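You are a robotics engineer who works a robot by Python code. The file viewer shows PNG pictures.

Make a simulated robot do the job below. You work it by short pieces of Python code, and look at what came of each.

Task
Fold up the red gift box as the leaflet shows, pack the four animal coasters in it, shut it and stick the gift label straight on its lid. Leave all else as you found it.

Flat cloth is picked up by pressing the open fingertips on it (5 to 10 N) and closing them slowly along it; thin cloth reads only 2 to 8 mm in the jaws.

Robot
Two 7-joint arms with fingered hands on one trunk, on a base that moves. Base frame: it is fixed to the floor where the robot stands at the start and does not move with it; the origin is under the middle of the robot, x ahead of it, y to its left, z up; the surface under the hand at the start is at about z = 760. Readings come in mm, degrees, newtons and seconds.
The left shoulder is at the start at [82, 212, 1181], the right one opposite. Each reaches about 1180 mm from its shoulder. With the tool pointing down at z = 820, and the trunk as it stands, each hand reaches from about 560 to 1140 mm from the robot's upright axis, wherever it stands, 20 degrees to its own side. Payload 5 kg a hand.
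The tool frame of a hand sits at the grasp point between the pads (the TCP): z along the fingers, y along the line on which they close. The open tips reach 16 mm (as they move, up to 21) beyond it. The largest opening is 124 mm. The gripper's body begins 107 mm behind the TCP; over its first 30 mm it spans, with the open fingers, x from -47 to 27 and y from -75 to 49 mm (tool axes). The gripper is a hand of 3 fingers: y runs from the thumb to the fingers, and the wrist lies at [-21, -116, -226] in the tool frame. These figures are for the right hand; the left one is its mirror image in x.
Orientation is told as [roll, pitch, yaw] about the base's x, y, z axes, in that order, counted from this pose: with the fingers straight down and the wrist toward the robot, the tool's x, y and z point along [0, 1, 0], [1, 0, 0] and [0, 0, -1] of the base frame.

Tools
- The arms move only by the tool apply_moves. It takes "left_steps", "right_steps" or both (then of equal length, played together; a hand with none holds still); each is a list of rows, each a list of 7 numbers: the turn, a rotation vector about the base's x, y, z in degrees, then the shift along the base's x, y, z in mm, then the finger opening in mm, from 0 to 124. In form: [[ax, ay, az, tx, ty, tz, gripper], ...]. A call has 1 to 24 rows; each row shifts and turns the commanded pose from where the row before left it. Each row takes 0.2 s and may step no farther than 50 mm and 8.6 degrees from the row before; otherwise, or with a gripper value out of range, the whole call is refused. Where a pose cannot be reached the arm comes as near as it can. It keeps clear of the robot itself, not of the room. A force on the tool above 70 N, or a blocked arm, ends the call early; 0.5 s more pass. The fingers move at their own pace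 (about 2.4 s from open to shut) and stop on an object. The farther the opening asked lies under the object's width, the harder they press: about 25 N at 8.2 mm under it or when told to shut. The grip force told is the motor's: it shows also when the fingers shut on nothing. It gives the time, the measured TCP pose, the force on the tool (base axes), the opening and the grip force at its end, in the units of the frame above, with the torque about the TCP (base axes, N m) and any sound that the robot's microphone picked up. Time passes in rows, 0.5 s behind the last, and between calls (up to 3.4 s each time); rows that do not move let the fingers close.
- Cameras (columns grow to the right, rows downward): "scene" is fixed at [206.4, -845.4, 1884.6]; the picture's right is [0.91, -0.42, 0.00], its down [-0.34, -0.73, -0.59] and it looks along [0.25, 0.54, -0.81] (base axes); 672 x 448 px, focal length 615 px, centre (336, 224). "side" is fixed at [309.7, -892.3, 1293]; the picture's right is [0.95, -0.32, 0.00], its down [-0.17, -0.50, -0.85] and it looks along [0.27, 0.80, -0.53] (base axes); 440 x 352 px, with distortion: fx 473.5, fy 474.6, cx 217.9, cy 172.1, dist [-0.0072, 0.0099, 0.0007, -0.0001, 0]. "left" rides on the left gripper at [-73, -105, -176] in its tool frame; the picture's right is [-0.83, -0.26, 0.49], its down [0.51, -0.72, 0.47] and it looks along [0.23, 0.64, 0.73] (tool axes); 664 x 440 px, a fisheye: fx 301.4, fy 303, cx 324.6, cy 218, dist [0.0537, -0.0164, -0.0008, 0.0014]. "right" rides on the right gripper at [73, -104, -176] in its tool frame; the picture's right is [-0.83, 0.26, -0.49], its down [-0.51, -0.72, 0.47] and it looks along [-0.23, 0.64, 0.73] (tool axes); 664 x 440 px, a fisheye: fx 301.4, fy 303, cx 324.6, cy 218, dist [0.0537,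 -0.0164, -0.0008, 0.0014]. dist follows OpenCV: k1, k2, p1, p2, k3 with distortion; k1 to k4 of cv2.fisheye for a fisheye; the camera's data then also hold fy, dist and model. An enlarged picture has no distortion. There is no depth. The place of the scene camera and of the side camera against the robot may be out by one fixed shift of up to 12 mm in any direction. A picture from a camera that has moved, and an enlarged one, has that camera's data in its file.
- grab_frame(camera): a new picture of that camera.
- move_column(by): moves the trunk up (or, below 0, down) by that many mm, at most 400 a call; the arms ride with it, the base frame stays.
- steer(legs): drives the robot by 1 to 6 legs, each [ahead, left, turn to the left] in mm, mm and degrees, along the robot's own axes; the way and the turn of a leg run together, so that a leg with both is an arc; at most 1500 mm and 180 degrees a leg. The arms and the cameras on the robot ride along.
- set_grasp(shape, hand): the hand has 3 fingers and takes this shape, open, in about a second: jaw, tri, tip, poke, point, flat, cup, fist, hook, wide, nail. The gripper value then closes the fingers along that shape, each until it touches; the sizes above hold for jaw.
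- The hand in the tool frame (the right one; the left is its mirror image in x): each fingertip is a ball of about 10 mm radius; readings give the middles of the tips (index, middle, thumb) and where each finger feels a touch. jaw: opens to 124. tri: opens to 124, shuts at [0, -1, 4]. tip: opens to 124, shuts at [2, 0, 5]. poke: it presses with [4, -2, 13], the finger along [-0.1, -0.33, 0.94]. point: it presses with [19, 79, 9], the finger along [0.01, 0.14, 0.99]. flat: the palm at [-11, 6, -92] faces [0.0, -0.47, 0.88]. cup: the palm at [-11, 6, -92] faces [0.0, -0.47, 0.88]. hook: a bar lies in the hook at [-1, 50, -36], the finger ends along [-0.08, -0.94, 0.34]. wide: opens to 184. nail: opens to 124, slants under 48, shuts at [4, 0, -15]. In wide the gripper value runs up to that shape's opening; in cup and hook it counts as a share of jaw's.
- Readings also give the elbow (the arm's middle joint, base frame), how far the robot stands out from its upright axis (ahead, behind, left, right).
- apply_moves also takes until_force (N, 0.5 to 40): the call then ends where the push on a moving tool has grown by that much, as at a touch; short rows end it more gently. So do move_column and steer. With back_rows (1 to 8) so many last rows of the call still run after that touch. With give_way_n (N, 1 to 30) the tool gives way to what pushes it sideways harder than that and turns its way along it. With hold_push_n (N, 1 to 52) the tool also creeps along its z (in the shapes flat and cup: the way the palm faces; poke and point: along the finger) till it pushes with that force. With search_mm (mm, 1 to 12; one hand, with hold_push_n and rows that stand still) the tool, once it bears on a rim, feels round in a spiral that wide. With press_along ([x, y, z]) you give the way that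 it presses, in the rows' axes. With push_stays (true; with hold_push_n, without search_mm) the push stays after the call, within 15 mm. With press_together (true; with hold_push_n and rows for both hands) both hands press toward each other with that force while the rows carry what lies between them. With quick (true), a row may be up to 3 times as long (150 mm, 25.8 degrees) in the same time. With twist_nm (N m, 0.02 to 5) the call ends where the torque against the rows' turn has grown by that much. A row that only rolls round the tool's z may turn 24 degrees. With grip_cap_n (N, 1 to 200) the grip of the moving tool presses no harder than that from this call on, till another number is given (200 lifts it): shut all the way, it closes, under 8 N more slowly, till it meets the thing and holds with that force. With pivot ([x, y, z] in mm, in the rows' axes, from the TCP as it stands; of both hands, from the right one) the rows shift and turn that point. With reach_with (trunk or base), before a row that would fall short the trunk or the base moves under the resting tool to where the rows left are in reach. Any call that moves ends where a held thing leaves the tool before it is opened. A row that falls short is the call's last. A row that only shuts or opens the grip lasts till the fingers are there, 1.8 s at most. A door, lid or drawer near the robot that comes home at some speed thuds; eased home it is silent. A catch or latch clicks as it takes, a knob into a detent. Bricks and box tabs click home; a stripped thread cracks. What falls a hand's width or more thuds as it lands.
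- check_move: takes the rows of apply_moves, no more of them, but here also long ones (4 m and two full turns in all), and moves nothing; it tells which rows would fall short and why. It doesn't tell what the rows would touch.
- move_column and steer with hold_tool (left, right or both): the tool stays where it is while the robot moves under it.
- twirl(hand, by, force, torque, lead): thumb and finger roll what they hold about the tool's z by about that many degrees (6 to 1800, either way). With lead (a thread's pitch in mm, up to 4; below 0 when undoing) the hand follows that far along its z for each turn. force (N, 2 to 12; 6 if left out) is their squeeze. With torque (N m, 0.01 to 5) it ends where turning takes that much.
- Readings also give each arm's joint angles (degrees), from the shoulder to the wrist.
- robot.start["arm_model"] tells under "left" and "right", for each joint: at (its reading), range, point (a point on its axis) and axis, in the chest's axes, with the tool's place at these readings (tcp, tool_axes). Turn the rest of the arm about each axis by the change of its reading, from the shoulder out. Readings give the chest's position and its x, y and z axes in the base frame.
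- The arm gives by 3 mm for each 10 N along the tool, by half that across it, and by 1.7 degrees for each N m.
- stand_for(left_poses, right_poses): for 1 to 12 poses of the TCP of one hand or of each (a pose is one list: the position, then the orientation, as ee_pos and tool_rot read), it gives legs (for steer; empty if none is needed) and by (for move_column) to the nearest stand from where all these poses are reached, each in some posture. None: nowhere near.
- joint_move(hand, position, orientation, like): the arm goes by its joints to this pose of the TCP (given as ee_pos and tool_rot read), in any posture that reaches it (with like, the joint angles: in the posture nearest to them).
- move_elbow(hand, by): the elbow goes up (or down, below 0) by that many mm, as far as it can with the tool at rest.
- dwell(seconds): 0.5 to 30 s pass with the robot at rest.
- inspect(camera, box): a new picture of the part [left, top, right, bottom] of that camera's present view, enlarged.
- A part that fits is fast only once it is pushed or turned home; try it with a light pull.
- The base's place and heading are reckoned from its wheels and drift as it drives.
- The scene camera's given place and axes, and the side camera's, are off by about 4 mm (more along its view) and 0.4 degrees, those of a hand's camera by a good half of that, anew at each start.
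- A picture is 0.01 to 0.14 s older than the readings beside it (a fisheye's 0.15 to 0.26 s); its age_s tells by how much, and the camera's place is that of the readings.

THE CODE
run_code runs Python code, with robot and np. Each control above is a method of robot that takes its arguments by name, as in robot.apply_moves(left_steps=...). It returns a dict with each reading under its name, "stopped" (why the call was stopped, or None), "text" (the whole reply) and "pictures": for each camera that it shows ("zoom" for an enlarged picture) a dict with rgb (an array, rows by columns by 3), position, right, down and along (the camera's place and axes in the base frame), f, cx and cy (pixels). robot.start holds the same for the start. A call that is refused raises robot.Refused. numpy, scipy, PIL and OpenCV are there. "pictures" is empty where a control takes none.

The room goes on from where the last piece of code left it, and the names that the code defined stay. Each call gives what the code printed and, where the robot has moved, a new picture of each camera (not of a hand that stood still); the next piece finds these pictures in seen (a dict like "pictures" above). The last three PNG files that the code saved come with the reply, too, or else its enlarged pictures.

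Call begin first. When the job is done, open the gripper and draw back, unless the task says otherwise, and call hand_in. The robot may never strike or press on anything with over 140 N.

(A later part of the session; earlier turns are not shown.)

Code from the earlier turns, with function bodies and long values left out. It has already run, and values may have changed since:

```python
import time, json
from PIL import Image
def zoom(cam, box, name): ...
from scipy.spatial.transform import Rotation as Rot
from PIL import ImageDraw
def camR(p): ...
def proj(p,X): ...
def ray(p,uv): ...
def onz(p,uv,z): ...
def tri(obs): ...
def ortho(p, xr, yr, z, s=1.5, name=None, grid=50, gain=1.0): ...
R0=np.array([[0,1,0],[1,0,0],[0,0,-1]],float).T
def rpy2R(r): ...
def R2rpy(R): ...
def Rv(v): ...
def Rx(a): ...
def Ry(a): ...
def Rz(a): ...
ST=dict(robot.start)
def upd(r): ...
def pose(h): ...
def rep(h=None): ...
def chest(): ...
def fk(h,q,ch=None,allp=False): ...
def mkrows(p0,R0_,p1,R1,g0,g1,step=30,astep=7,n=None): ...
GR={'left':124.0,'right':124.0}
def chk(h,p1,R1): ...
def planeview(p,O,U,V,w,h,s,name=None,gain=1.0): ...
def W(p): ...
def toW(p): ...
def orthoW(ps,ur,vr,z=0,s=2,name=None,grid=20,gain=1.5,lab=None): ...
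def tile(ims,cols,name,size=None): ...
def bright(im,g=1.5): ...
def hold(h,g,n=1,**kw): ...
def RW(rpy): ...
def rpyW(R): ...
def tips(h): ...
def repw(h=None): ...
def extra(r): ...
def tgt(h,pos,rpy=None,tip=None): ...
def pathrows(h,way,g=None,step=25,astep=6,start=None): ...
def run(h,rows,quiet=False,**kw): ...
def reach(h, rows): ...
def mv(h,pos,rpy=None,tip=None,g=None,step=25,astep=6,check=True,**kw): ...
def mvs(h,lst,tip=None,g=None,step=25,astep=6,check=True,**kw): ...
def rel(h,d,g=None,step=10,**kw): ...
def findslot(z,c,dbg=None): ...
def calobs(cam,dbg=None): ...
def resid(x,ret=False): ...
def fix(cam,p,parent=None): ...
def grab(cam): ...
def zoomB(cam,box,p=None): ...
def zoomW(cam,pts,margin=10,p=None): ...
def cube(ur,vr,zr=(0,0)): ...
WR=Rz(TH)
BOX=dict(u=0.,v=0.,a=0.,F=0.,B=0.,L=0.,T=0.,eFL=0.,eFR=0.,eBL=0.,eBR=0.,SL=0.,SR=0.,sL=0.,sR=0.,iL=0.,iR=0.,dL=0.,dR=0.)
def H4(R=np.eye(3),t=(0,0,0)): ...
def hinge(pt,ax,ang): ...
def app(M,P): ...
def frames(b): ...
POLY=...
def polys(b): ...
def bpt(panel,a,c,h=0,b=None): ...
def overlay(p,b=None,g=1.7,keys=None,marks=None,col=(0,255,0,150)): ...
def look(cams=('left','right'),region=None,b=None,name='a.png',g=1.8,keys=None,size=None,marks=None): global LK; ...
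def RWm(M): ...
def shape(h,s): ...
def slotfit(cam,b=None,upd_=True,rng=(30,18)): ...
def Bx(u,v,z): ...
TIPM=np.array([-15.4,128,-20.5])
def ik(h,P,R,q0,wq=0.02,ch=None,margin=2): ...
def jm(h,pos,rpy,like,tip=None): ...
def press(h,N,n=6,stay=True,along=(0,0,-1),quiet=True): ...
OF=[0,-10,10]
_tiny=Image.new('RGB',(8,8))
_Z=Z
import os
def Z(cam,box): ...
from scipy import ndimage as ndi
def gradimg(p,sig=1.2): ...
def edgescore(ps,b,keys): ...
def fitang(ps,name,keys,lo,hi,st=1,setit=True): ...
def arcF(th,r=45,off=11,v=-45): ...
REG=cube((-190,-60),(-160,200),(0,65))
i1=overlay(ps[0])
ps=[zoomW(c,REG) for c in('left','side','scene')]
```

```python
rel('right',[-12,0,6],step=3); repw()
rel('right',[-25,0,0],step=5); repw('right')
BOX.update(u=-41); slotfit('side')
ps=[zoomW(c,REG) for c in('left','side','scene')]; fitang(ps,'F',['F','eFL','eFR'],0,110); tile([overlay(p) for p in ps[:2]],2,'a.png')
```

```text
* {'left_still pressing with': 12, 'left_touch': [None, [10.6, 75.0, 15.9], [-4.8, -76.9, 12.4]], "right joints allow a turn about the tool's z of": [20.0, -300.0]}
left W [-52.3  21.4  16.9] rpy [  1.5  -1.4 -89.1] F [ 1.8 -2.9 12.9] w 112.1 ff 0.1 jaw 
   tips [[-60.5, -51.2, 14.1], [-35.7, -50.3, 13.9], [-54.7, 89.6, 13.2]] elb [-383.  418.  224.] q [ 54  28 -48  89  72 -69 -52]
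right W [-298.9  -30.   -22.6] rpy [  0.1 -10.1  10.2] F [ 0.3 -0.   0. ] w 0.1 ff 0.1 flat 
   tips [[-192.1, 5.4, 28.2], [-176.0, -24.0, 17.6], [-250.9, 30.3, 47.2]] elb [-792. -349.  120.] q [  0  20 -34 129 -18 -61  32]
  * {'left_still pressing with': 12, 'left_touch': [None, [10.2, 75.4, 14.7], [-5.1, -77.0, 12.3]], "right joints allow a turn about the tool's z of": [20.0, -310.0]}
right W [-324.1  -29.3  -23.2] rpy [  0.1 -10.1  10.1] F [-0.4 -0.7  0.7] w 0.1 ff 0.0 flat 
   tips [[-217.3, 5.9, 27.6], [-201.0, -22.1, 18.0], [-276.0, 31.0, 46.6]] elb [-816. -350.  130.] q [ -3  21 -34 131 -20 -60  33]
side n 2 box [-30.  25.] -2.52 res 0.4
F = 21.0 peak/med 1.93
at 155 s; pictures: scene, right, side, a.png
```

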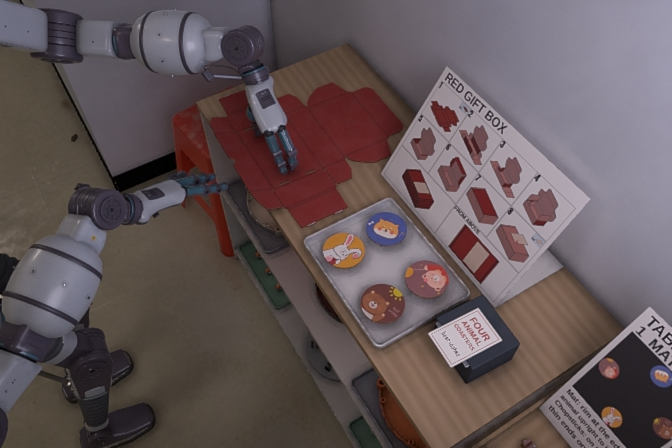

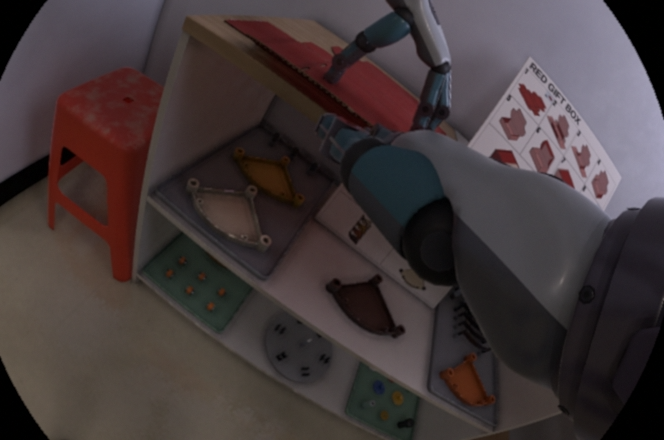

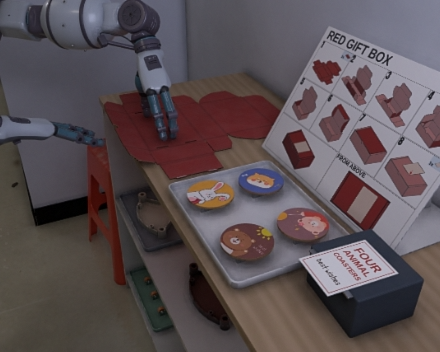

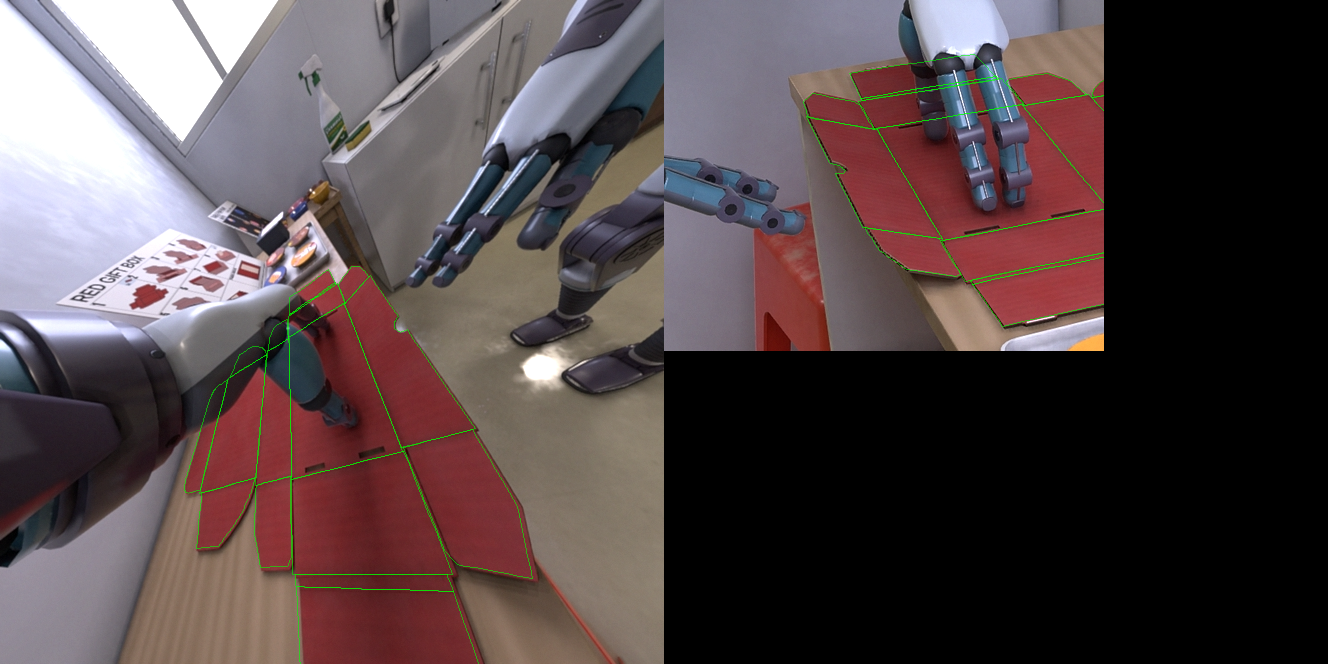

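```python
def meanF(h):
    r=upd(robot.dwell(seconds=0.6)); return np.array(r.get(h+'_mean force',r[h+'_force']))@WR
press('left',18)
OF=[0,-26,5]
mvs('right',[(Bx(-160,-45,-10),OF),(arcF(8,42),OF)],tip=TIPM,step=10,quiet=True); repw('right')
print(meanF('right'))
for t in (18,26,34,44,54,64):
    r=mv('right',arcF(t,42),OF,tip=TIPM,step=3,quiet=True)
    F=meanF('right'); print(t,'plan',arcF(t,42),'tip',tips('right')[1],'F',F,'L',np.array(ST['left_force'])@WR,'touch',r.get('right_touch'))
    if np.linalg.norm(F)>7: break
slotfit('side',upd_=False)
ps=[zoomW(c,REG) for c in('left','side','scene')]; fitang(ps,'F',['F','eFL','eFR'],0,110); tile([overlay(ps[0]),overlay(zoomW('side',tips('right')[1]+cube((-50,50),(-50,50),(-40,40)))).resize((830,664))],2,'a.png')
```

```text
right W [-252.5   -9.1  -80.1] rpy [  0.2 -26.6   4.5] F [-10.   -0.1  -1.8] w 0.1 ff 0.1 flat 
   tips [[-161.7, 13.9, 0.3], [-147.8, -16.1, -12.4], [-220.9, 44.3, 3.4]] elb [-827. -280.  117.] q [ -4  12 -32 114 -46 -36  51]
[-12.   -0.1  -3.8]
18 plan [-141.9  -15.1    3.5] tip [-134.   -13.1   24.9] F [-20.3  -0.9  -8.9] L [-1.2  0.1 22.2] touch [None, [-20.3, 133.8, -11.6], None]
side n 2 box [-30.   24.9] -2.52 res 0.4
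F = 35.0 peak/med 1.80
at 168 s; pictures: scene, right, side, a.png
```

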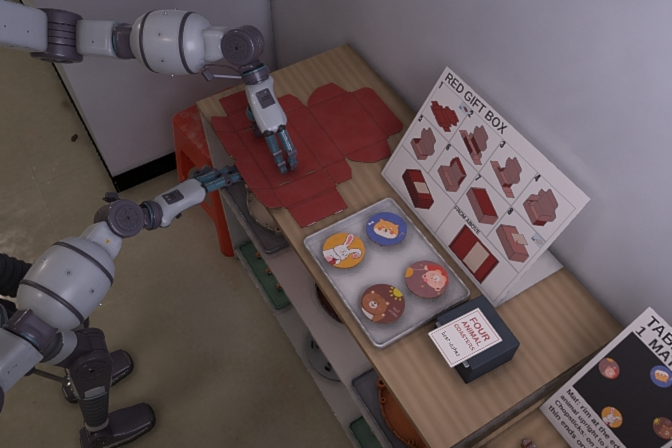

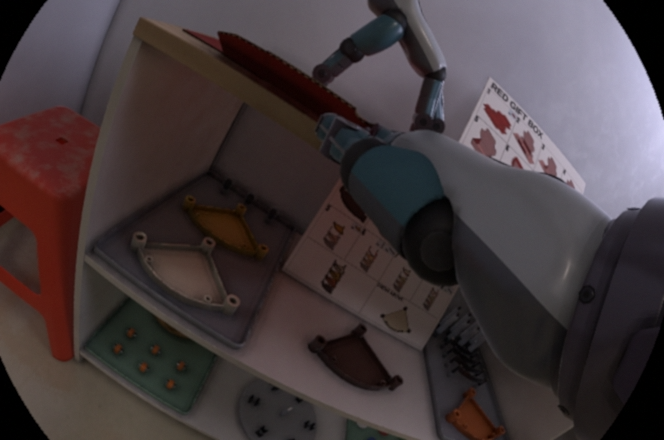

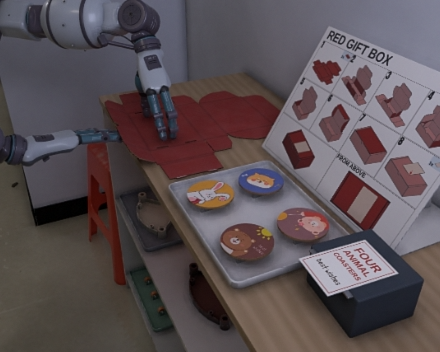

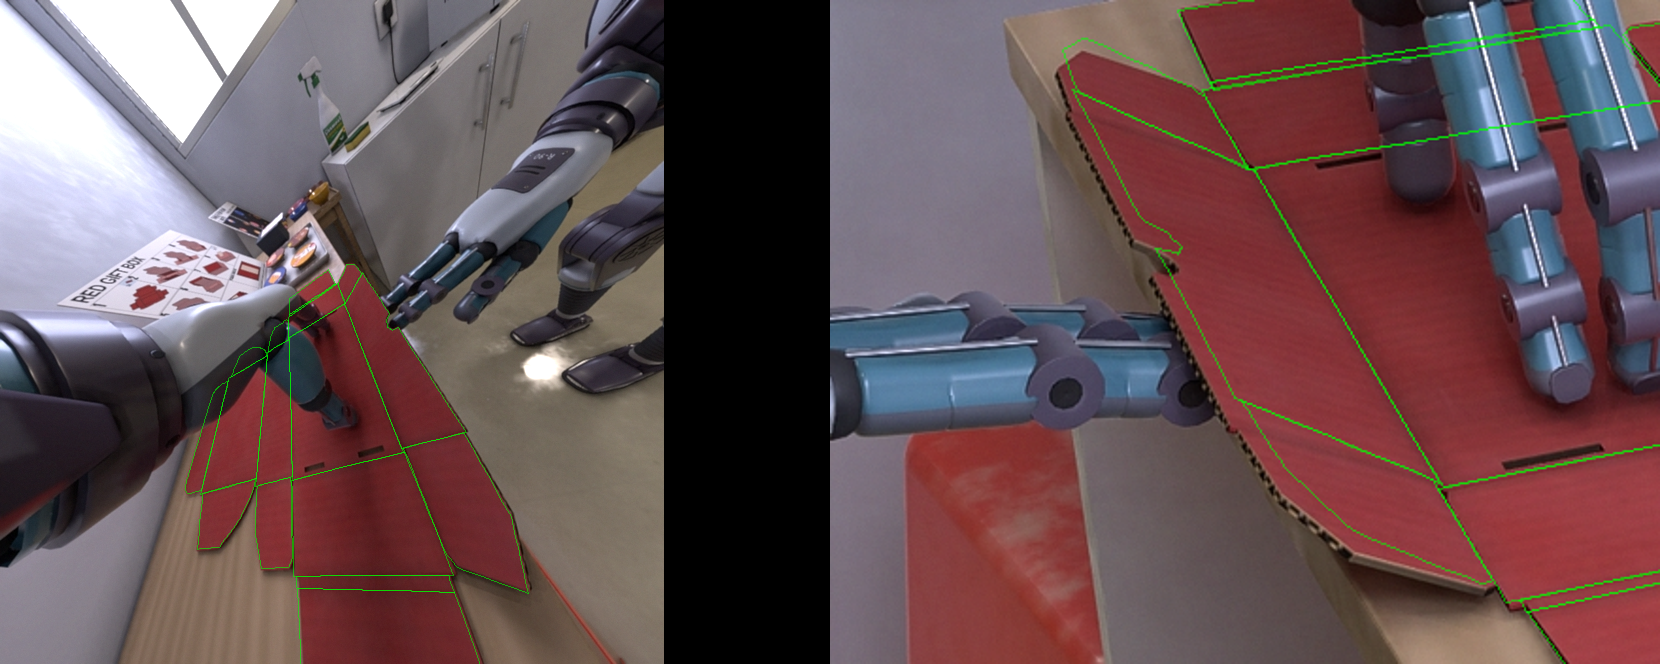

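```python
repw('right'); print(ST['right_fingertips'], ST['right_torque'])
rel('right',[-30,0,0],step=5); repw('right'); print(ST['right_fingertips'])
ps=[zoomW(c,REG) for c in('left','side','scene')]; fitang(ps,'F',['F','eFL','eFR'],0,110); tile([overlay(ps[0]),overlay(zoomW('side',tips('right')[1]+cube((-50,80),(-50,50),(-40,40)))).resize((830,664))],2,'a.png')
```

```text
right W [-245.7   -7.7  -69.4] rpy [ -0.  -25.9   4.8] F [-1.2 -0.5 -5. ] w 0.1 ff 0.1 flat 
   tips [[-154.1, 16.0, 9.8], [-134.0, -13.1, 24.9], [-213.4, 46.2, 13.5]] elb [-817. -285.  114.] q [ -3  13 -32 115 -43 -39  48]
[[16.0, 118.5, -30.5], [-14.7, 141.0, -36.4], [51.0, 69.2, -58.5]] [0.06, 0.15, -0.18]
  * {'left_still pressing with': 18, 'left_touch': [None, [10.2, 75.1, 14.8], [-6.6, -76.5, 12.1]], "right joints allow a turn about the tool's z of": [10.0, -310.0]}
right W [-275.6   -9.3  -69.7] rpy [ -0.2 -25.4   5.3] F [-1.  -0.2 -0.8] w 0.1 ff 0.1 flat 
   tips [[-183.5, 15.4, 8.6], [-168.0, -13.9, 3.6], [-243.0, 45.1, 12.7]] elb [-839. -293.  119.] q [ -6  14 -33 118 -45 -39  49]
[[16.0, 118.5, -30.5], [-14.5, 127.9, -20.4], [51.0, 69.2, -58.5]]
F = 22.0 peak/med 1.92
at 175 s; pictures: scene, right, side, a.png
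```

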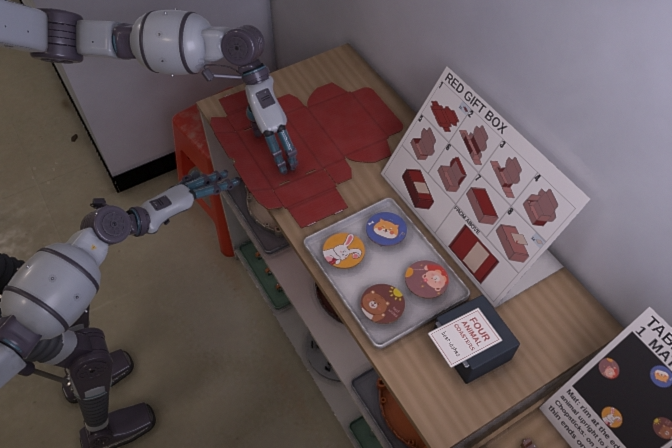

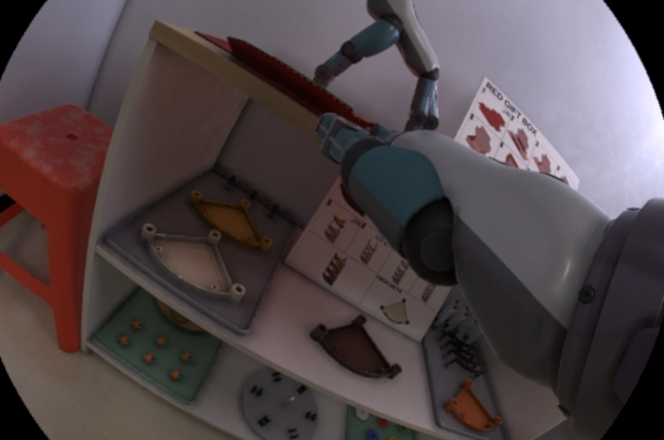

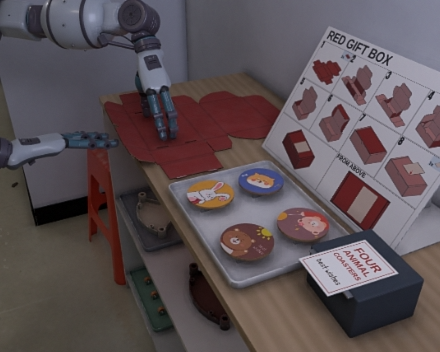

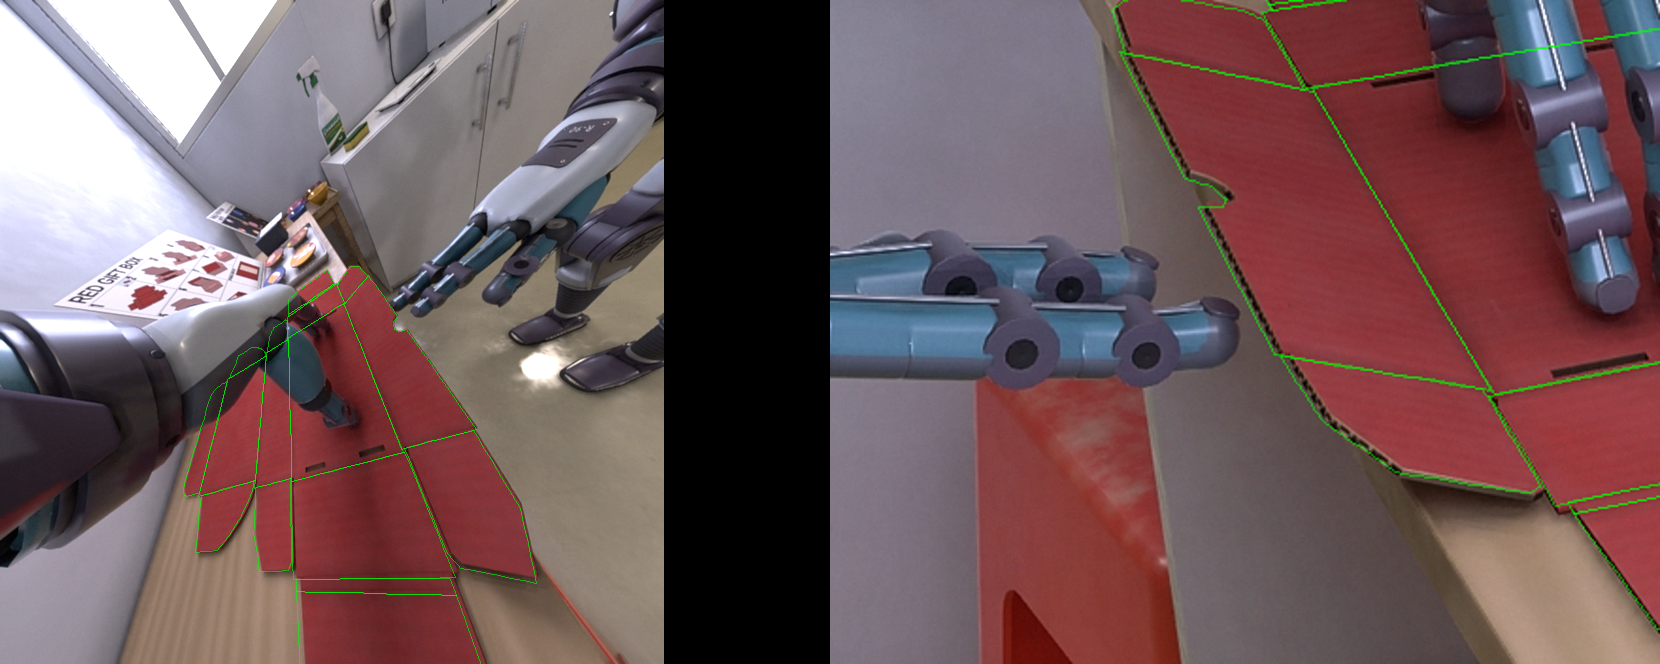

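```python
mv('right',arcF(22,75),OF,tip=TIPM,step=10,quiet=True)
for t,rr in ((22,54),(28,50),(34,46),(42,44),(50,42),(58,42),(66,42)):
    r=mv('right',arcF(t,rr),OF,tip=TIPM,step=3,quiet=True,until_force=6)
    F=meanF('right'); print(t,'plan',arcF(t,rr),'tip',tips('right')[1],'F',F,'L',np.array(ST['left_force'])@WR,'touch',r.get('right_touch'),r['stopped'])
    if np.linalg.norm(F)>6: break
slotfit('side',upd_=False)
ps=[zoomW(c,REG) for c in('left','side','scene')]; fitang(ps,'F',['F','eFL','eFR'],0,110); tile([overlay(ps[0]),overlay(zoomW('side',tips('right')[1]+cube((-50,50),(-50,50),(-40,40)))).resize((830,664))],2,'a.png')
```

```text
22 plan [-152.7  -14.6   11. ] tip [-155.4  -12.8    9.1] F [-0.1 -0.   0.2] L [ 0.3  1.5 19.6] touch None None
28 plan [-147.9  -14.8   14.8] tip [-146.8  -14.8   23.4] F [-0.3 -0.1 -1.6] L [-0.2  0.8 19.7] touch [None, [-16.5, 135.3, -23.7], None] None
34 plan [-142.9  -15.1   17.6] tip [-142.6  -13.8   24.6] F [-2.  -0.1 -1. ] L [-0.2  1.3 18.5] touch [None, [-21.1, 142.7, -21.4], None] None
42 plan [-138.6  -15.2   22.3] tip [-137.6  -15.5   27.1] F [-2.9  0.1 -1.4] L [ 1.   1.2 18. ] touch [None, [-21.1, 143.0, -23.1], None] None
50 plan [-134.   -15.4   26.1] tip [-131.   -13.2   26.9] F [-3.1 -0.5 -3. ] L [ 0.5  1.8 18.1] touch [None, [-22.1, 141.1, -20.2], None] None
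58 plan [-130.2  -15.6   30.8] tip [-130.5  -12.7   40.4] F [-2.8  0.2 -1. ] L [ 0.6  1.5 18.6] touch [None, [-19.6, 144.5, -27.3], None] None
66 plan [-125.7  -15.8   34.9] tip [-126.9  -16.5   37.6] F [-3.5  1.1 -0.4] L [ 0.8  1.3 18.1] touch [None, [-20.0, 139.4, -21.1], None] None
side n 2 box [-30.   24.8] -2.52 res 0.4
F = 71.0 peak/med 1.64
at 197 s; pictures: scene, right, side, a.png
```

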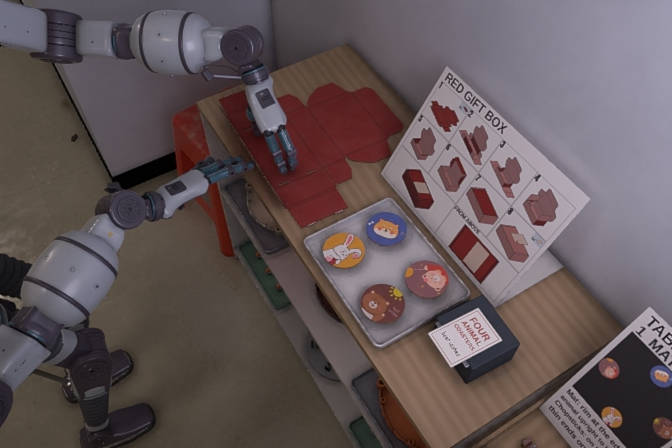

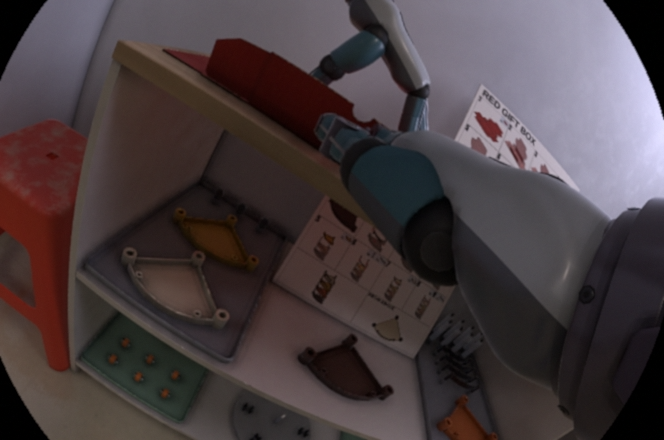

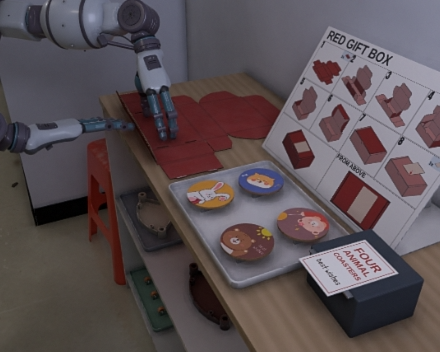

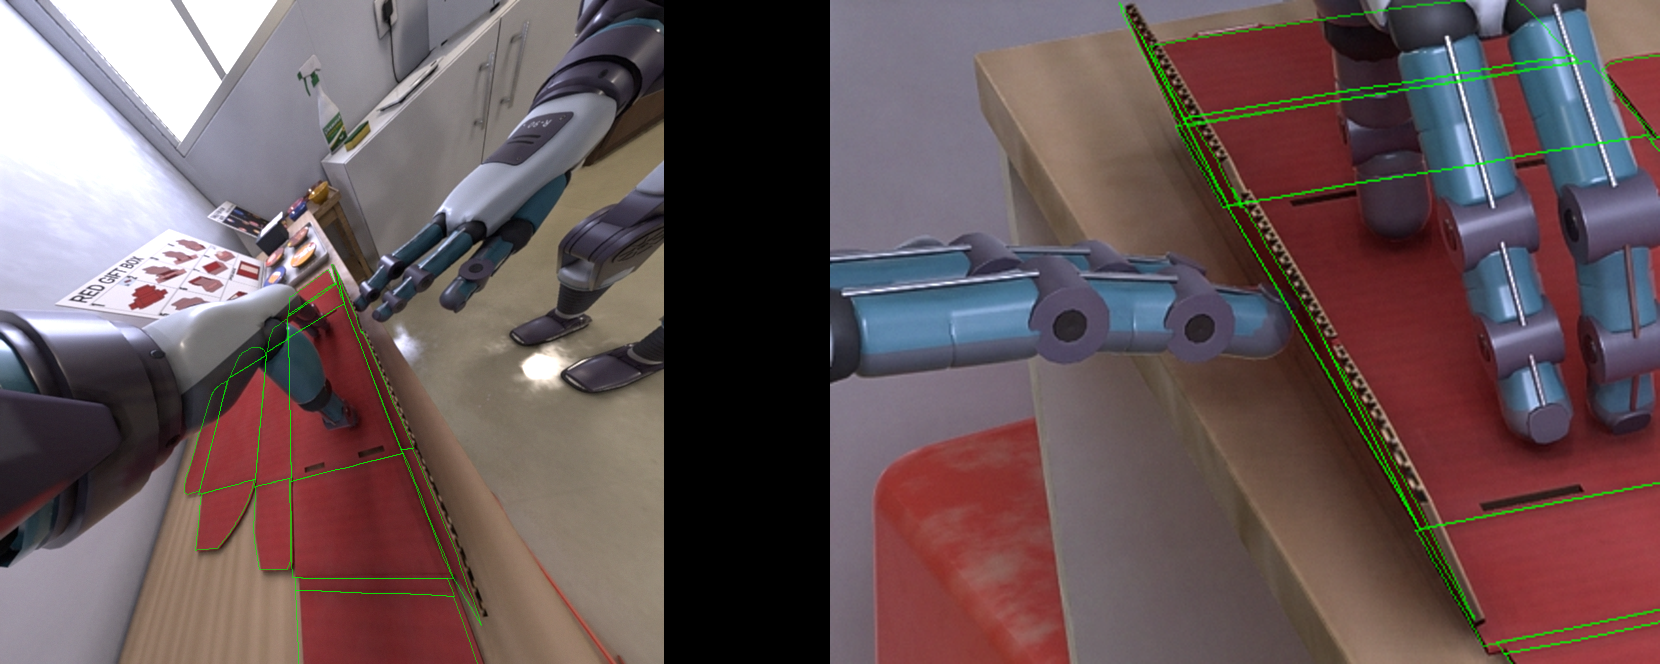

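```python
for t,rr in ((76,42),(86,42),(96,42)):
    r=mv('right',arcF(t,rr),OF,tip=TIPM,step=3,quiet=True,until_force=6)
    F=meanF('right'); print(t,'plan',arcF(t,rr),'tip',tips('right')[1],'F',F,'L',np.array(ST['left_force'])@WR,'touch',r.get('right_touch'),r['stopped'])
ps=[zoomW(c,REG) for c in('left','side','scene')]; fitang(ps,'F',['F','eFL','eFR'],60,130); i1=overlay(ps[0])
for k in range(5):
    rel('right',[-9,0,-2],step=3,quiet=True); F=meanF('right'); print('tip',tips('right')[1],'F',F)
ps=[zoomW(c,REG) for c in('left','side','scene')]; fitang(ps,'F',['F','eFL','eFR'],0,110); tile([i1,overlay(ps[0])],2,'a.png')
```

```text
76 plan [-119.4  -16.1   39.1] tip [-117.   -18.7   42.2] F [-3.4 -0.4 -1.9] L [ 0.1  1.6 19.4] touch [None, [-20.8, 141.8, -21.4], None] None
86 plan [-112.5  -16.4   42.1] tip [-113.3  -13.2   46.2] F [-3.2 -1.4 -0.3] L [ 1.   1.1 19.1] touch [None, [-22.8, 142.3, -23.5], None] None
96 plan [-105.2  -16.7   43.9] tip [-104.   -16.4   50.9] F [-3.   0.4  0.4] L [ 0.2  0.4 18.9] touch [None, [-19.8, 141.0, -23.3], None] None
F = 98.0 peak/med 1.29
tip [-112.2  -18.    44.4] F [-1.6  0.1  1.2]
tip [-118.5  -17.8   43.8] F [-1.2  0.6 -0.4]
tip [-127.4  -15.6   43.6] F [0.4 0.3 0.1]
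tip [-137.4  -17.9   40.3] F [ 0.1 -0.4 -0.1]
tip [-146.5  -18.8   38.7] F [-0.3 -0.   0.2]
F = 72.0 peak/med 1.66
at 218 s; pictures: scene, right, side, a.png
```

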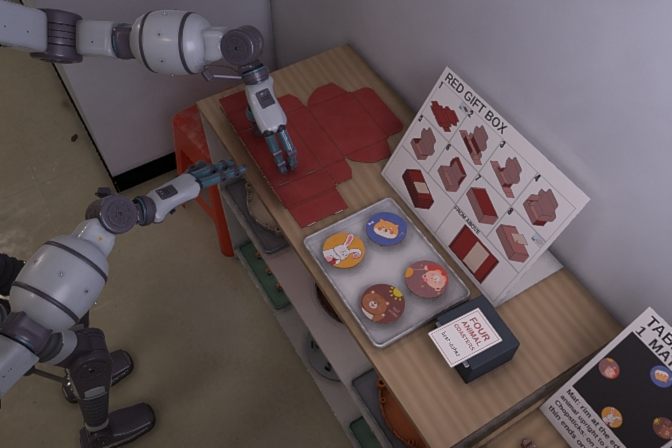

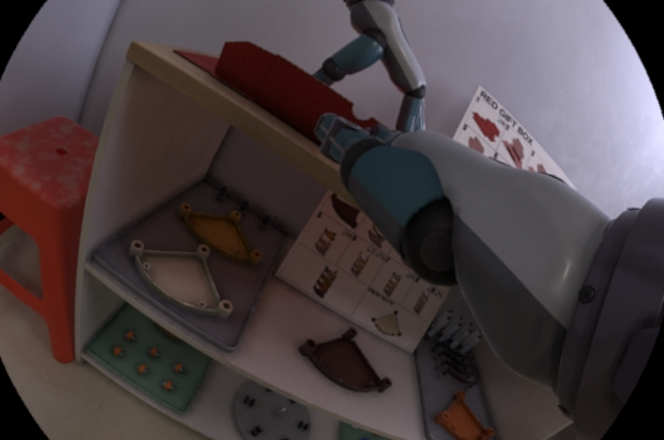

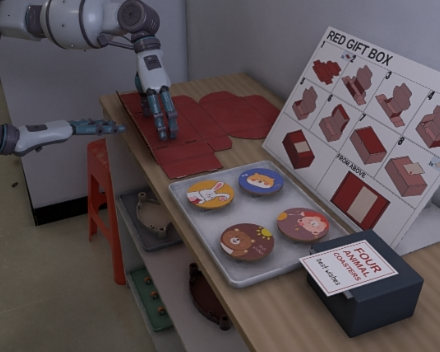

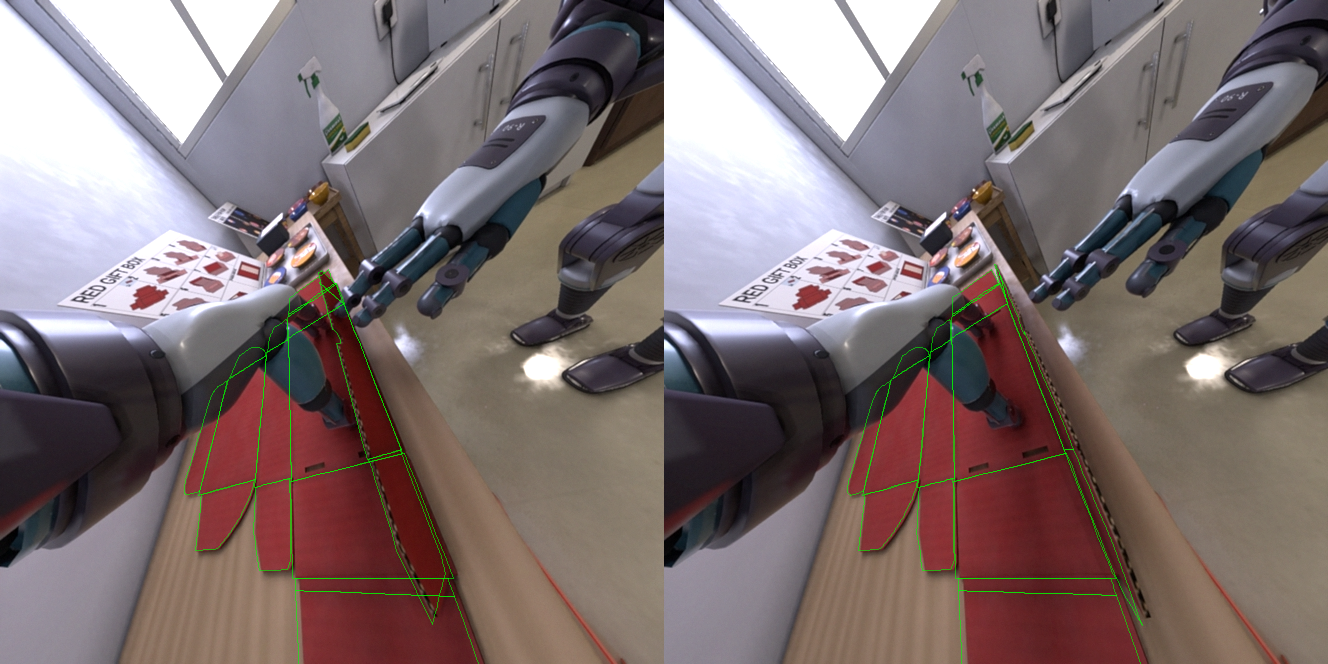

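```python
camL=toW(grab('left')['position']); print(camL)
tc=np.array([-230,-120,30.]); xa=camL-(tc+[-30,0,60]); xa/=np.linalg.norm(xa)
za=np.array([0.25,0,-1.]); za-=xa*(za@xa); za/=np.linalg.norm(za); Rp=WR@np.c_[xa,np.cross(za,xa),za]
rel('right',[-20,-40,70],quiet=True,step=20)
mv('right',tc,Rp,quiet=True); repw('right')
def profile(h,cam,x0=5):
    p,R=pose(h); z=zoomW(cam,toW(p+cube((0,0),(-170,150),(-270,30))@R.T),2)
    s=1.6; im=planeview(z,p+R@np.array([x0,-170,-270]),R[:,1],R[:,2],320,300,s,None,2.0); I=Image.fromarray(im); D=ImageDraw.Draw(I,'RGBA')
    for y in range(-160,151,20): D.line([((y+170)*s,0),((y+170)*s,I.height)],fill=(0,255,255,45)); D.text(((y+170)*s-8,2),str(y),fill=(0,255,0,255))
    for zz in range(-260,31,20): D.line([(0,(zz+270)*s),(I.width,(zz+270)*s)],fill=(0,255,255,45)); D.text((2,(zz+270)*s-5),str(zz),fill=(0,255,0,255))
    for t in ST[h+'_fingertips']: D.ellipse([(t[1]+168)*s,(t[2]+268)*s,(t[1]+172)*s,(t[2]+272)*s],fill=(255,255,0,255))
    return I
ims=[]
for sh,g in [('flat',None),('jaw',124),('jaw',50),('jaw',3),('point',None),('poke',None)]:
    if ST['right_shape']!=sh: shape('right',sh)
    if g is not None: hold('right',g,2)
    print(sh,g,ST['right_fingertips']); ims.append(profile('right','left'))
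tile(ims,3,'a.png')
```

```text
[-131.8  133.2  185.8]
right W [-228.9 -121.9   27.7] rpy [ 19.3 -12.  -31.2] F [ 0.2  0.4 -0.3] w 0.1 ff 0.1 flat 
   tips [[-133.3, -174.0, 85.7], [-132.9, -205.7, 72.8], [-168.9, -124.6, 112.6]] elb [-810. -287.  109.] q [ -2  12 -20 131 -26 -64  61]
flat None [[16.0, 118.5, -30.5], [-14.7, 132.2, -24.2], [51.0, 69.2, -58.5]]
jaw 124 [[7.3, 68.0, 4.2], [-14.7, 72.3, 4.7], [0.0, -71.8, 2.3]]
jaw 50 [[8.3, 35.1, 3.9], [-15.0, 34.9, 5.3], [0.3, -35.9, 2.8]]
jaw 3 [[7.9, 11.4, 5.2], [-16.2, 11.3, 3.7], [0.4, -13.0, 4.5]]
point None [[18.7, 77.1, 1.1], [-13.9, -9.2, -63.7], [24.1, 40.7, -33.2]]
poke None [[4.0, 9.3, 6.2], [-12.8, -3.9, -49.7], [12.9, -0.2, -46.0]]
at 236 s; pictures: scene, right, side, a.png
```

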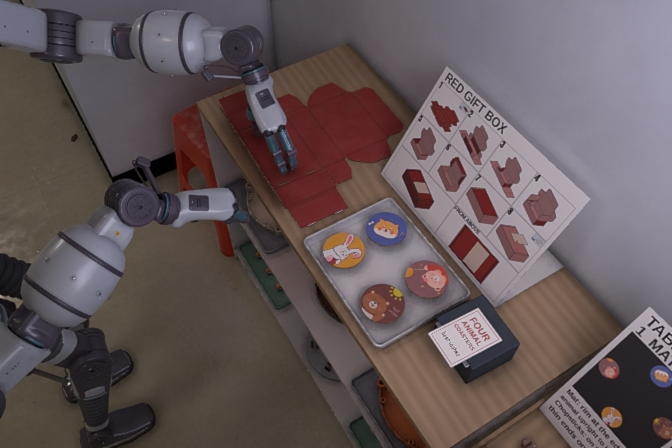

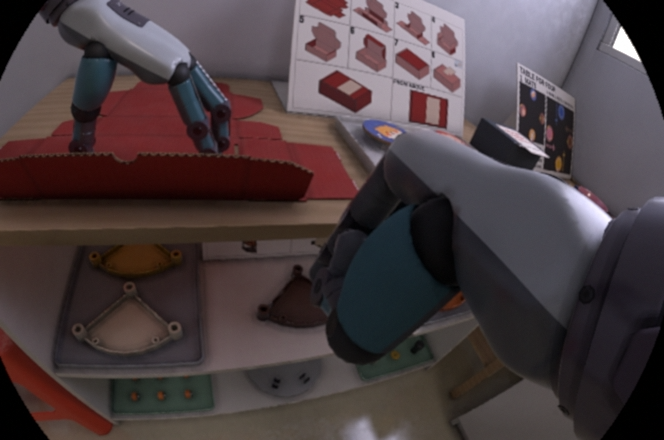

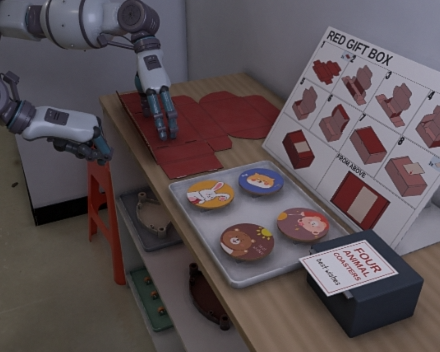

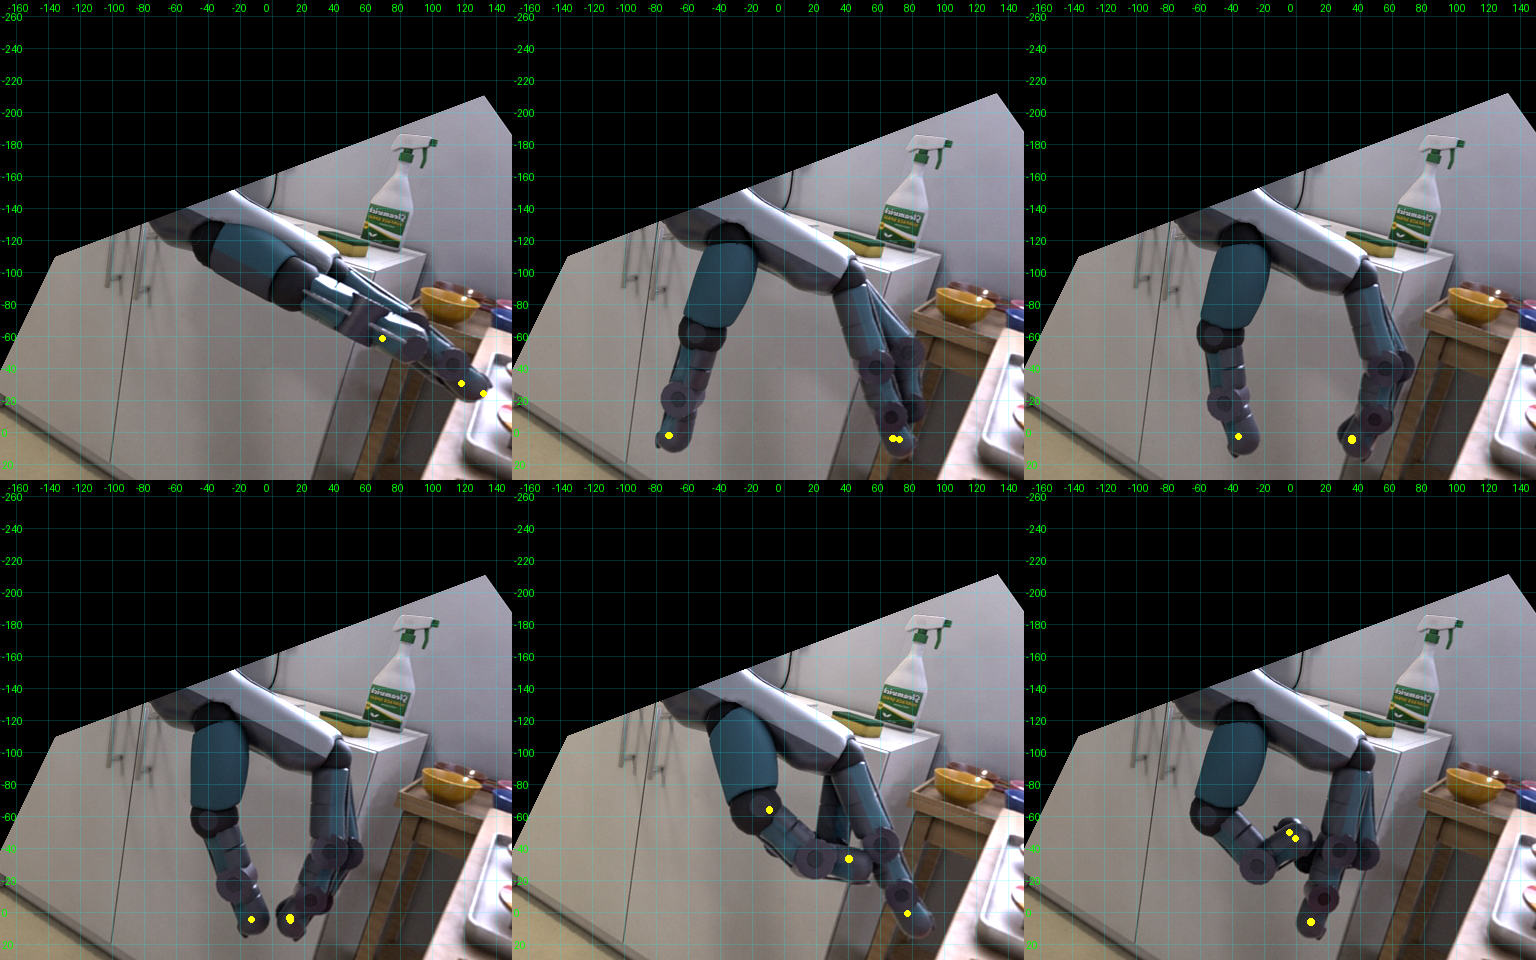

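```python
def chain(pts,name):
    out=[]
    for a,b in zip(pts[:-1],pts[1:]):
        a=np.array(a,float);b=np.array(b,float); n=max(2,int(np.linalg.norm(a[:3]-b[:3])/7)+1)
        out+= [(name,a+(b-a)*t) for t in np.linspace(0,1,n)[:-1]]
    out.append((name,np.array(pts[-1],float))); return out
JAW={124:dict(t=[(0,-51,-62),(0,-66,-20),(0,-72,2)],i=[(10,58,-41),(9,67,-10),(9,71,4)],m=[(-17,76,-50),(-16,76,-14),(-16,72,5)]),
 50:dict(t=[(0,-47,-62),(0,-45,-17),(0,-36,3)],i=[(10,56,-40),(9,46,-9),(8,35,4)],m=[(-17,65,-42),(-16,50,-9),(-15,35,5)]),
 0:dict(t=[(0,-40,-58),(0,-23,-17),(0,-11,4.5)],i=[(10,36,-38),(9,23,-8),(8,10,5)],m=[(-17,47,-38),(-16,27,-10),(-16,10,5)]),
 184:dict(t=[(0,-66,-68),(0,-92,-38),(0,-103,-18)],i=[(10,80,-56),(9,99,-33),(9,101,-18)],m=[(-17,88,-62),(-16,103,-36),(-16,102,-18)])}
SH={'point':dict(t=[(15,-18,-62),(22,19,-33),(24,41,-33)],i=[(16,60,-42),(18,73,-11),(19,79,0)],m=[(-16,28,-40),(-15,-5,-45),(-14,-9,-64)]),
 'poke':dict(t=[(8,-55,-60),(10,-25,-29),(13,0,-46)],i=[(6,28,-39),(5,18,-9),(4,7,5)],m=[(-16,42,-37),(-14,8,-33),(-13,-4,-50)]),
 'flat':dict(t=[(45,12,-90),(55,48,-68),(60,65,-57)],i=[(14,80,-55),(15,103,-40),(15,118,-30)],m=[(-16,90,-52),(-15,116,-35),(-15,130,-23)])}
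from functools import lru_cache
@lru_cache(None)
def handmodel(h,sh,g):
    if sh in SH: d={k:np.array(v,float) for k,v in SH[sh].items()}
    else:
        ks=[0,50,124,184]; d={k:np.array([[np.interp(g,ks,[JAW[q][k][j][c] for q in ks]) for c in range(3)] for j in range(3)]) for k in 'tim'}
        if sh=='tip': d['m']=np.array([(-16,42,-37),(-14,8,-33),(-13,-4,-57)],float); d['i'][:,0]=[6,4,3]
    cm=np.array([8,-33,-120.]); S_=[]
    S_+=chain([[*cm,17],[*((cm+d['t'][0])/2),20],[*d['t'][0],15],[*d['t'][1],13]],'thumb')+chain([[*(d['t'][1]*.5+d['t'][2]*.5),11],[*d['t'][2],10.5]],'ttip')
    S_+=chain([[12,38,-97,12],[*d['i'][0],12.5],[*d['i'][1],11.5]],'index')+[('itip',np.r_[d['i'][2],10])]
    S_+=chain([[-18,45,-100,12],[*d['m'][0],12.5],[*d['m'][1],11.5]],'middle')+[('mtip',np.r_[d['m'][2],10])]
    for x in (12,-18): S_+=chain([[x,-55,-150,20],[x,35,-100,15]],'palm')
    S_+=chain([[-12,-68,-162,35],[-21,-95,-198,42]],'flange')+[('wrist',np.array([-21,-116,-226,62.]))]
    S_+=chain([[25,-100,-195,10],[73,-104,-176,20]],'cam')
    A=np.array([s for n,s in S_]); N=np.array([n for n,s in S_])
    if h=='left': A[:,0]*=-1
    return A,N
def handW(h,P,R,sh,g):
    A,N=handmodel(h,sh,int(g)); return toW(P+A[:,:3]@R.T),A[:,3],N
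def dpoly(C,M,poly):
    L=(C-M[:3,3])@M[:3,:3]; P=np.array(poly,float); Q=np.roll(P,-1,0); E=Q-P
    D=L[:,None,:2]-P[None]; t=np.clip((D*E).sum(-1)/(E*E).sum(-1),0,1); d2=np.linalg.norm(D-t[...,None]*E,axis=-1).min(1)
    y=L[:,1:2]; x=L[:,0:1]; cond=((P[:,1]>y)!=(Q[:,1]>y))&(x<(E[:,0]*(y-P[:,1])/np.where(E[:,1]==0,1e-9,E[:,1])+P[:,0])); ins=cond.sum(1)%2==1
    return np.hypot(np.where(ins,0,d2),L[:,2])-0.8
def dbox(C,lo,hi):
    lo=np.array(lo,float);hi=np.array(hi,float); d=np.maximum(lo-C,C-hi); return np.linalg.norm(np.maximum(d,0),axis=1)+np.minimum(d.max(1),0)
LEAF=H4(np.array([[0.5,0,-0.866],[0,1,0],[0.866,0,0.5]]),[140,0,0])
def envd(C):
    return {'table':dbox(C,[-141,-790,-700],[345,285,0]),'wall':340-C[:,0],'tray':dbox(C,[-122,-560,0],[118,-248,30]),
      'leaf':dpoly(C,LEAF,[(0,-172),(305,-172),(305,-600),(0,-600)])-2,'disp':dbox(C,[0,-705,0],[170,-575,65])}
def clear(h,P,R,sh,g,b=None,other=None,skip=(),T=None):
    C,r,N=handW(h,P,R,sh,g); T=T or frames(b or BOX); D=envd(C)
    for k in POLY: D[k]=dpoly(C,T[k],POLY[k])
    if other is not None:
        C2,r2,N2=other; D['other']=(np.linalg.norm(C[:,None]-C2[None],axis=-1)-r2).min(1)
    out=[]
    for k,d in D.items():
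        d=d-r
        for n in np.unique(N):
            if (n,k) in skip or (n,'*') in skip or ('*',k) in skip: continue
            out.append((round(float(d[N==n].min()),1),str(n),k))
    out.sort(); return out
def cur(h): return handW(h,*pose(h),ST[h+'_shape'],max(GR[h],0))
def tiltframes(b,ang):
    # base turned up about the back crease; the back wall stays on the table
    bb={**b,'B':b['B']+ang}; T=frames(bb); T0=frames(b)
    M=T0['base']@hinge([66.7,0,0],[0,1,0],ang)@np.linalg.inv(T0['base']); return {k:M@v for k,v in T.items()},M
BOX['F']=71.
RB=lambda M: WR@Rz(BOX['a'])@M@R0
Lh=tgt('left',Bx(100,45,15),RB(Ry(22)@Rz(-90)))
print('left',clear('left',*Lh,'jaw',60)[:6])
pin=bpt('F',-66.7-42,-62)
for ang in (0,20,40,58):
    T,M=tiltframes(BOX,ang); Pp=tgt('right',app(M,pin),RB(Ry(-19+ang*0.8)))
    print(ang,clear('right',*Pp,'jaw',2,T=T,other=handW('left',*Lh,'jaw',60))[:7]); print('   L',clear('left',*Lh,'jaw',60,T=T)[3:7])
    print('   ik',ik('right',*Pp,ST['right_joint angles']))
```

```text
left [(-7.1, 'mtip', 'B'), (-5.3, 'mtip', 'table'), (0.0, 'ttip', 'B'), (1.8, 'ttip', 'table'), (2.5, 'itip', 'B'), (4.3, 'itip', 'table')]
0 [(0.2, 'itip', 'F'), (0.2, 'mtip', 'F'), (0.7, 'ttip', 'F'), (10.1, 'thumb', 'F'), (11.6, 'index', 'F'), (15.6, 'middle', 'F'), (18.4, 'mtip', 'eFR')]
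   L [(1.8, 'ttip', 'table'), (2.5, 'itip', 'B'), (4.3, 'itip', 'table'), (4.7, 'middle', 'B')]
   ik (array([ 18.6,  12.9, -32.8, 118.3, -22.7, -66.2,  39.6]), np.float64(0.005089614676352103))
20 [(0.4, 'ttip', 'F'), (0.5, 'itip', 'F'), (0.5, 'mtip', 'F'), (11.0, 'index', 'F'), (11.2, 'thumb', 'F'), (14.9, 'middle', 'F'), (18.5, 'mtip', 'eFR')]
   L [(1.8, 'ttip', 'table'), (2.5, 'itip', 'B'), (4.3, 'itip', 'table'), (4.7, 'middle', 'B')]
   ik (array([ 30. ,   8.8, -28.9, 117. ,  -6.9, -88.4,  30.4]), np.float64(0.009980257482620016))
40 [(-0.0, 'ttip', 'F'), (0.8, 'itip', 'F'), (0.8, 'mtip', 'F'), (10.3, 'index', 'F'), (12.2, 'thumb', 'F'), (14.0, 'middle', 'F'), (18.6, 'mtip', 'eFR')]
   L [(1.8, 'ttip', 'table'), (2.5, 'itip', 'B'), (4.3, 'itip', 'table'), (4.7, 'middle', 'B')]
   ik (array([  42.2,    3.6,  -23.7,  106.7,    3. , -105.3,   25.4]), np.float64(0.012827109129154218))
58 [(-0.4, 'ttip', 'F'), (1.0, 'itip', 'F'), (1.0, 'mtip', 'F'), (9.5, 'index', 'F'), (13.0, 'middle', 'F'), (13.0, 'thumb', 'F'), (18.7, 'mtip', 'eFR')]
   L [(1.8, 'ttip', 'table'), (2.5, 'itip', 'B'), (4.3, 'itip', 'table'), (4.7, 'middle', 'B')]
   ik (array([  55.5,    5.4,  -26.1,   90.8,   17.4, -113. ,   29.4]), np.float64(0.02470491827893159))
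at 236 s; pictures: none, as the robot has not moved
```

```python
def level(h,R,ia,ib):
    FT=np.array(ST[h+'_fingertips']); d=R@(FT[ia]-FT[ib]); ax=np.cross(d,[0,0,1.]); ax/=np.linalg.norm(ax)
    ang=np.degrees(np.arctan2(d[2],np.hypot(d[0],d[1]))); R2=Rv(-ax*ang)@R
    return R2,(FT[ia]+FT[ib])/2
def pathclear(h,way,sh=None,g=None,other=True,skip=(),n=5,b=None,start=None):
    p,R=start or pose(h); sh=sh or ST[h+'_shape']; g=GR[h] if g is None else g; o=cur('left' if h=='right' else 'right') if other is True else other
    T=frames(b or BOX); best={}
    for P,RR in way:
        rv=Rot.from_matrix(RR@R.T).as_rotvec(degrees=True); m=max(1,int(max(np.linalg.norm(P-p)/12,np.linalg.norm(rv)/4)))
        for t in np.linspace(0,1,m+1)[1:]:
            for d,a,k in clear(h,p+(P-p)*t,Rv(rv*t)@R,sh,g,other=o,skip=skip,T=T)[:8]:
                best[(a,k)]=min(best.get((a,k),1e9),d)
        p,R=P,RR
    return sorted([(d,*k) for k,d in best.items()])[:n]
def go(h,lst,tip=None,g=None,minc=4,skip=(),step=25,astep=6,quiet=True,**kw):
    way=[tgt(h,p,r,tip) for p,r in lst]; c=pathclear(h,way,g=g,skip=skip)
    if c[0][0]<minc: raise RuntimeError('clearance '+str(c))
    rows=pathrows(h,way,g,step,astep); ok,t=reach(h,rows)
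    if not ok: raise RuntimeError(t)
    r=run(h,rows,quiet=quiet,**kw)
    if r['stopped'] and quiet: print('  * stopped:',r['stopped'][:90])
    return r
rel('left',[0,0,45],quiet=True); hold('left',60,2)
Rl,tl=level('left',RB(Ry(22)@Rz(-90)),1,2)
go('left',[(Bx(100,45,50),Rl),(Bx(100,45,20),Rl)],tip=tl)
rel('left',[0,0,-14],step=2,until_force=3,quiet=True); press('left',15); repw('left')
shape('right','jaw'); hold('right',40,2)
Rr=RB(Ry(-19))
go('right',[(Bx(-190,-100,110),Rr),(bpt('F',-66.7-100,-62),Rr)]); repw('right')
slotfit('right')
ps=[zoomW(c,REG) for c in('right','side','scene')]; fitang(ps,'F',['F','eFL','eFR'],50,110); tile([overlay(ps[0]),overlay(ps[2])],2,'a.png')
```

```text
left W [68.3 64.8 22.3] rpy [-20.6  -3.9 -92.7] F [-2.1  0.9 15.5] w 60.2 ff 0.1 jaw 
   tips [[57.5, 26.6, 23.4], [79.0, 24.4, 14.8], [68.4, 105.3, 16.6]] elb [-247.  271.  322.] q [ 76  10 -46  32  87 -91 -76]
right W [-129.6  -35.4   97.2] rpy [ -0.4 -18.9  -2.6] F [-0.4  0.3 -0.7] w 40.8 ff 0.1 jaw 
   tips [[-99.0, -27.4, 102.3], [-100.0, -51.8, 102.0], [-158.0, -33.8, 84.7]] elb [-635. -288.   91.] q [ 20  12 -33 125 -22 -74  36]
right n 2 box [-24.3  23.4] -3.05 res 0.8
F = 68.0 peak/med 1.87
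at 253 s; pictures: scene, right, left, side, a.png
```

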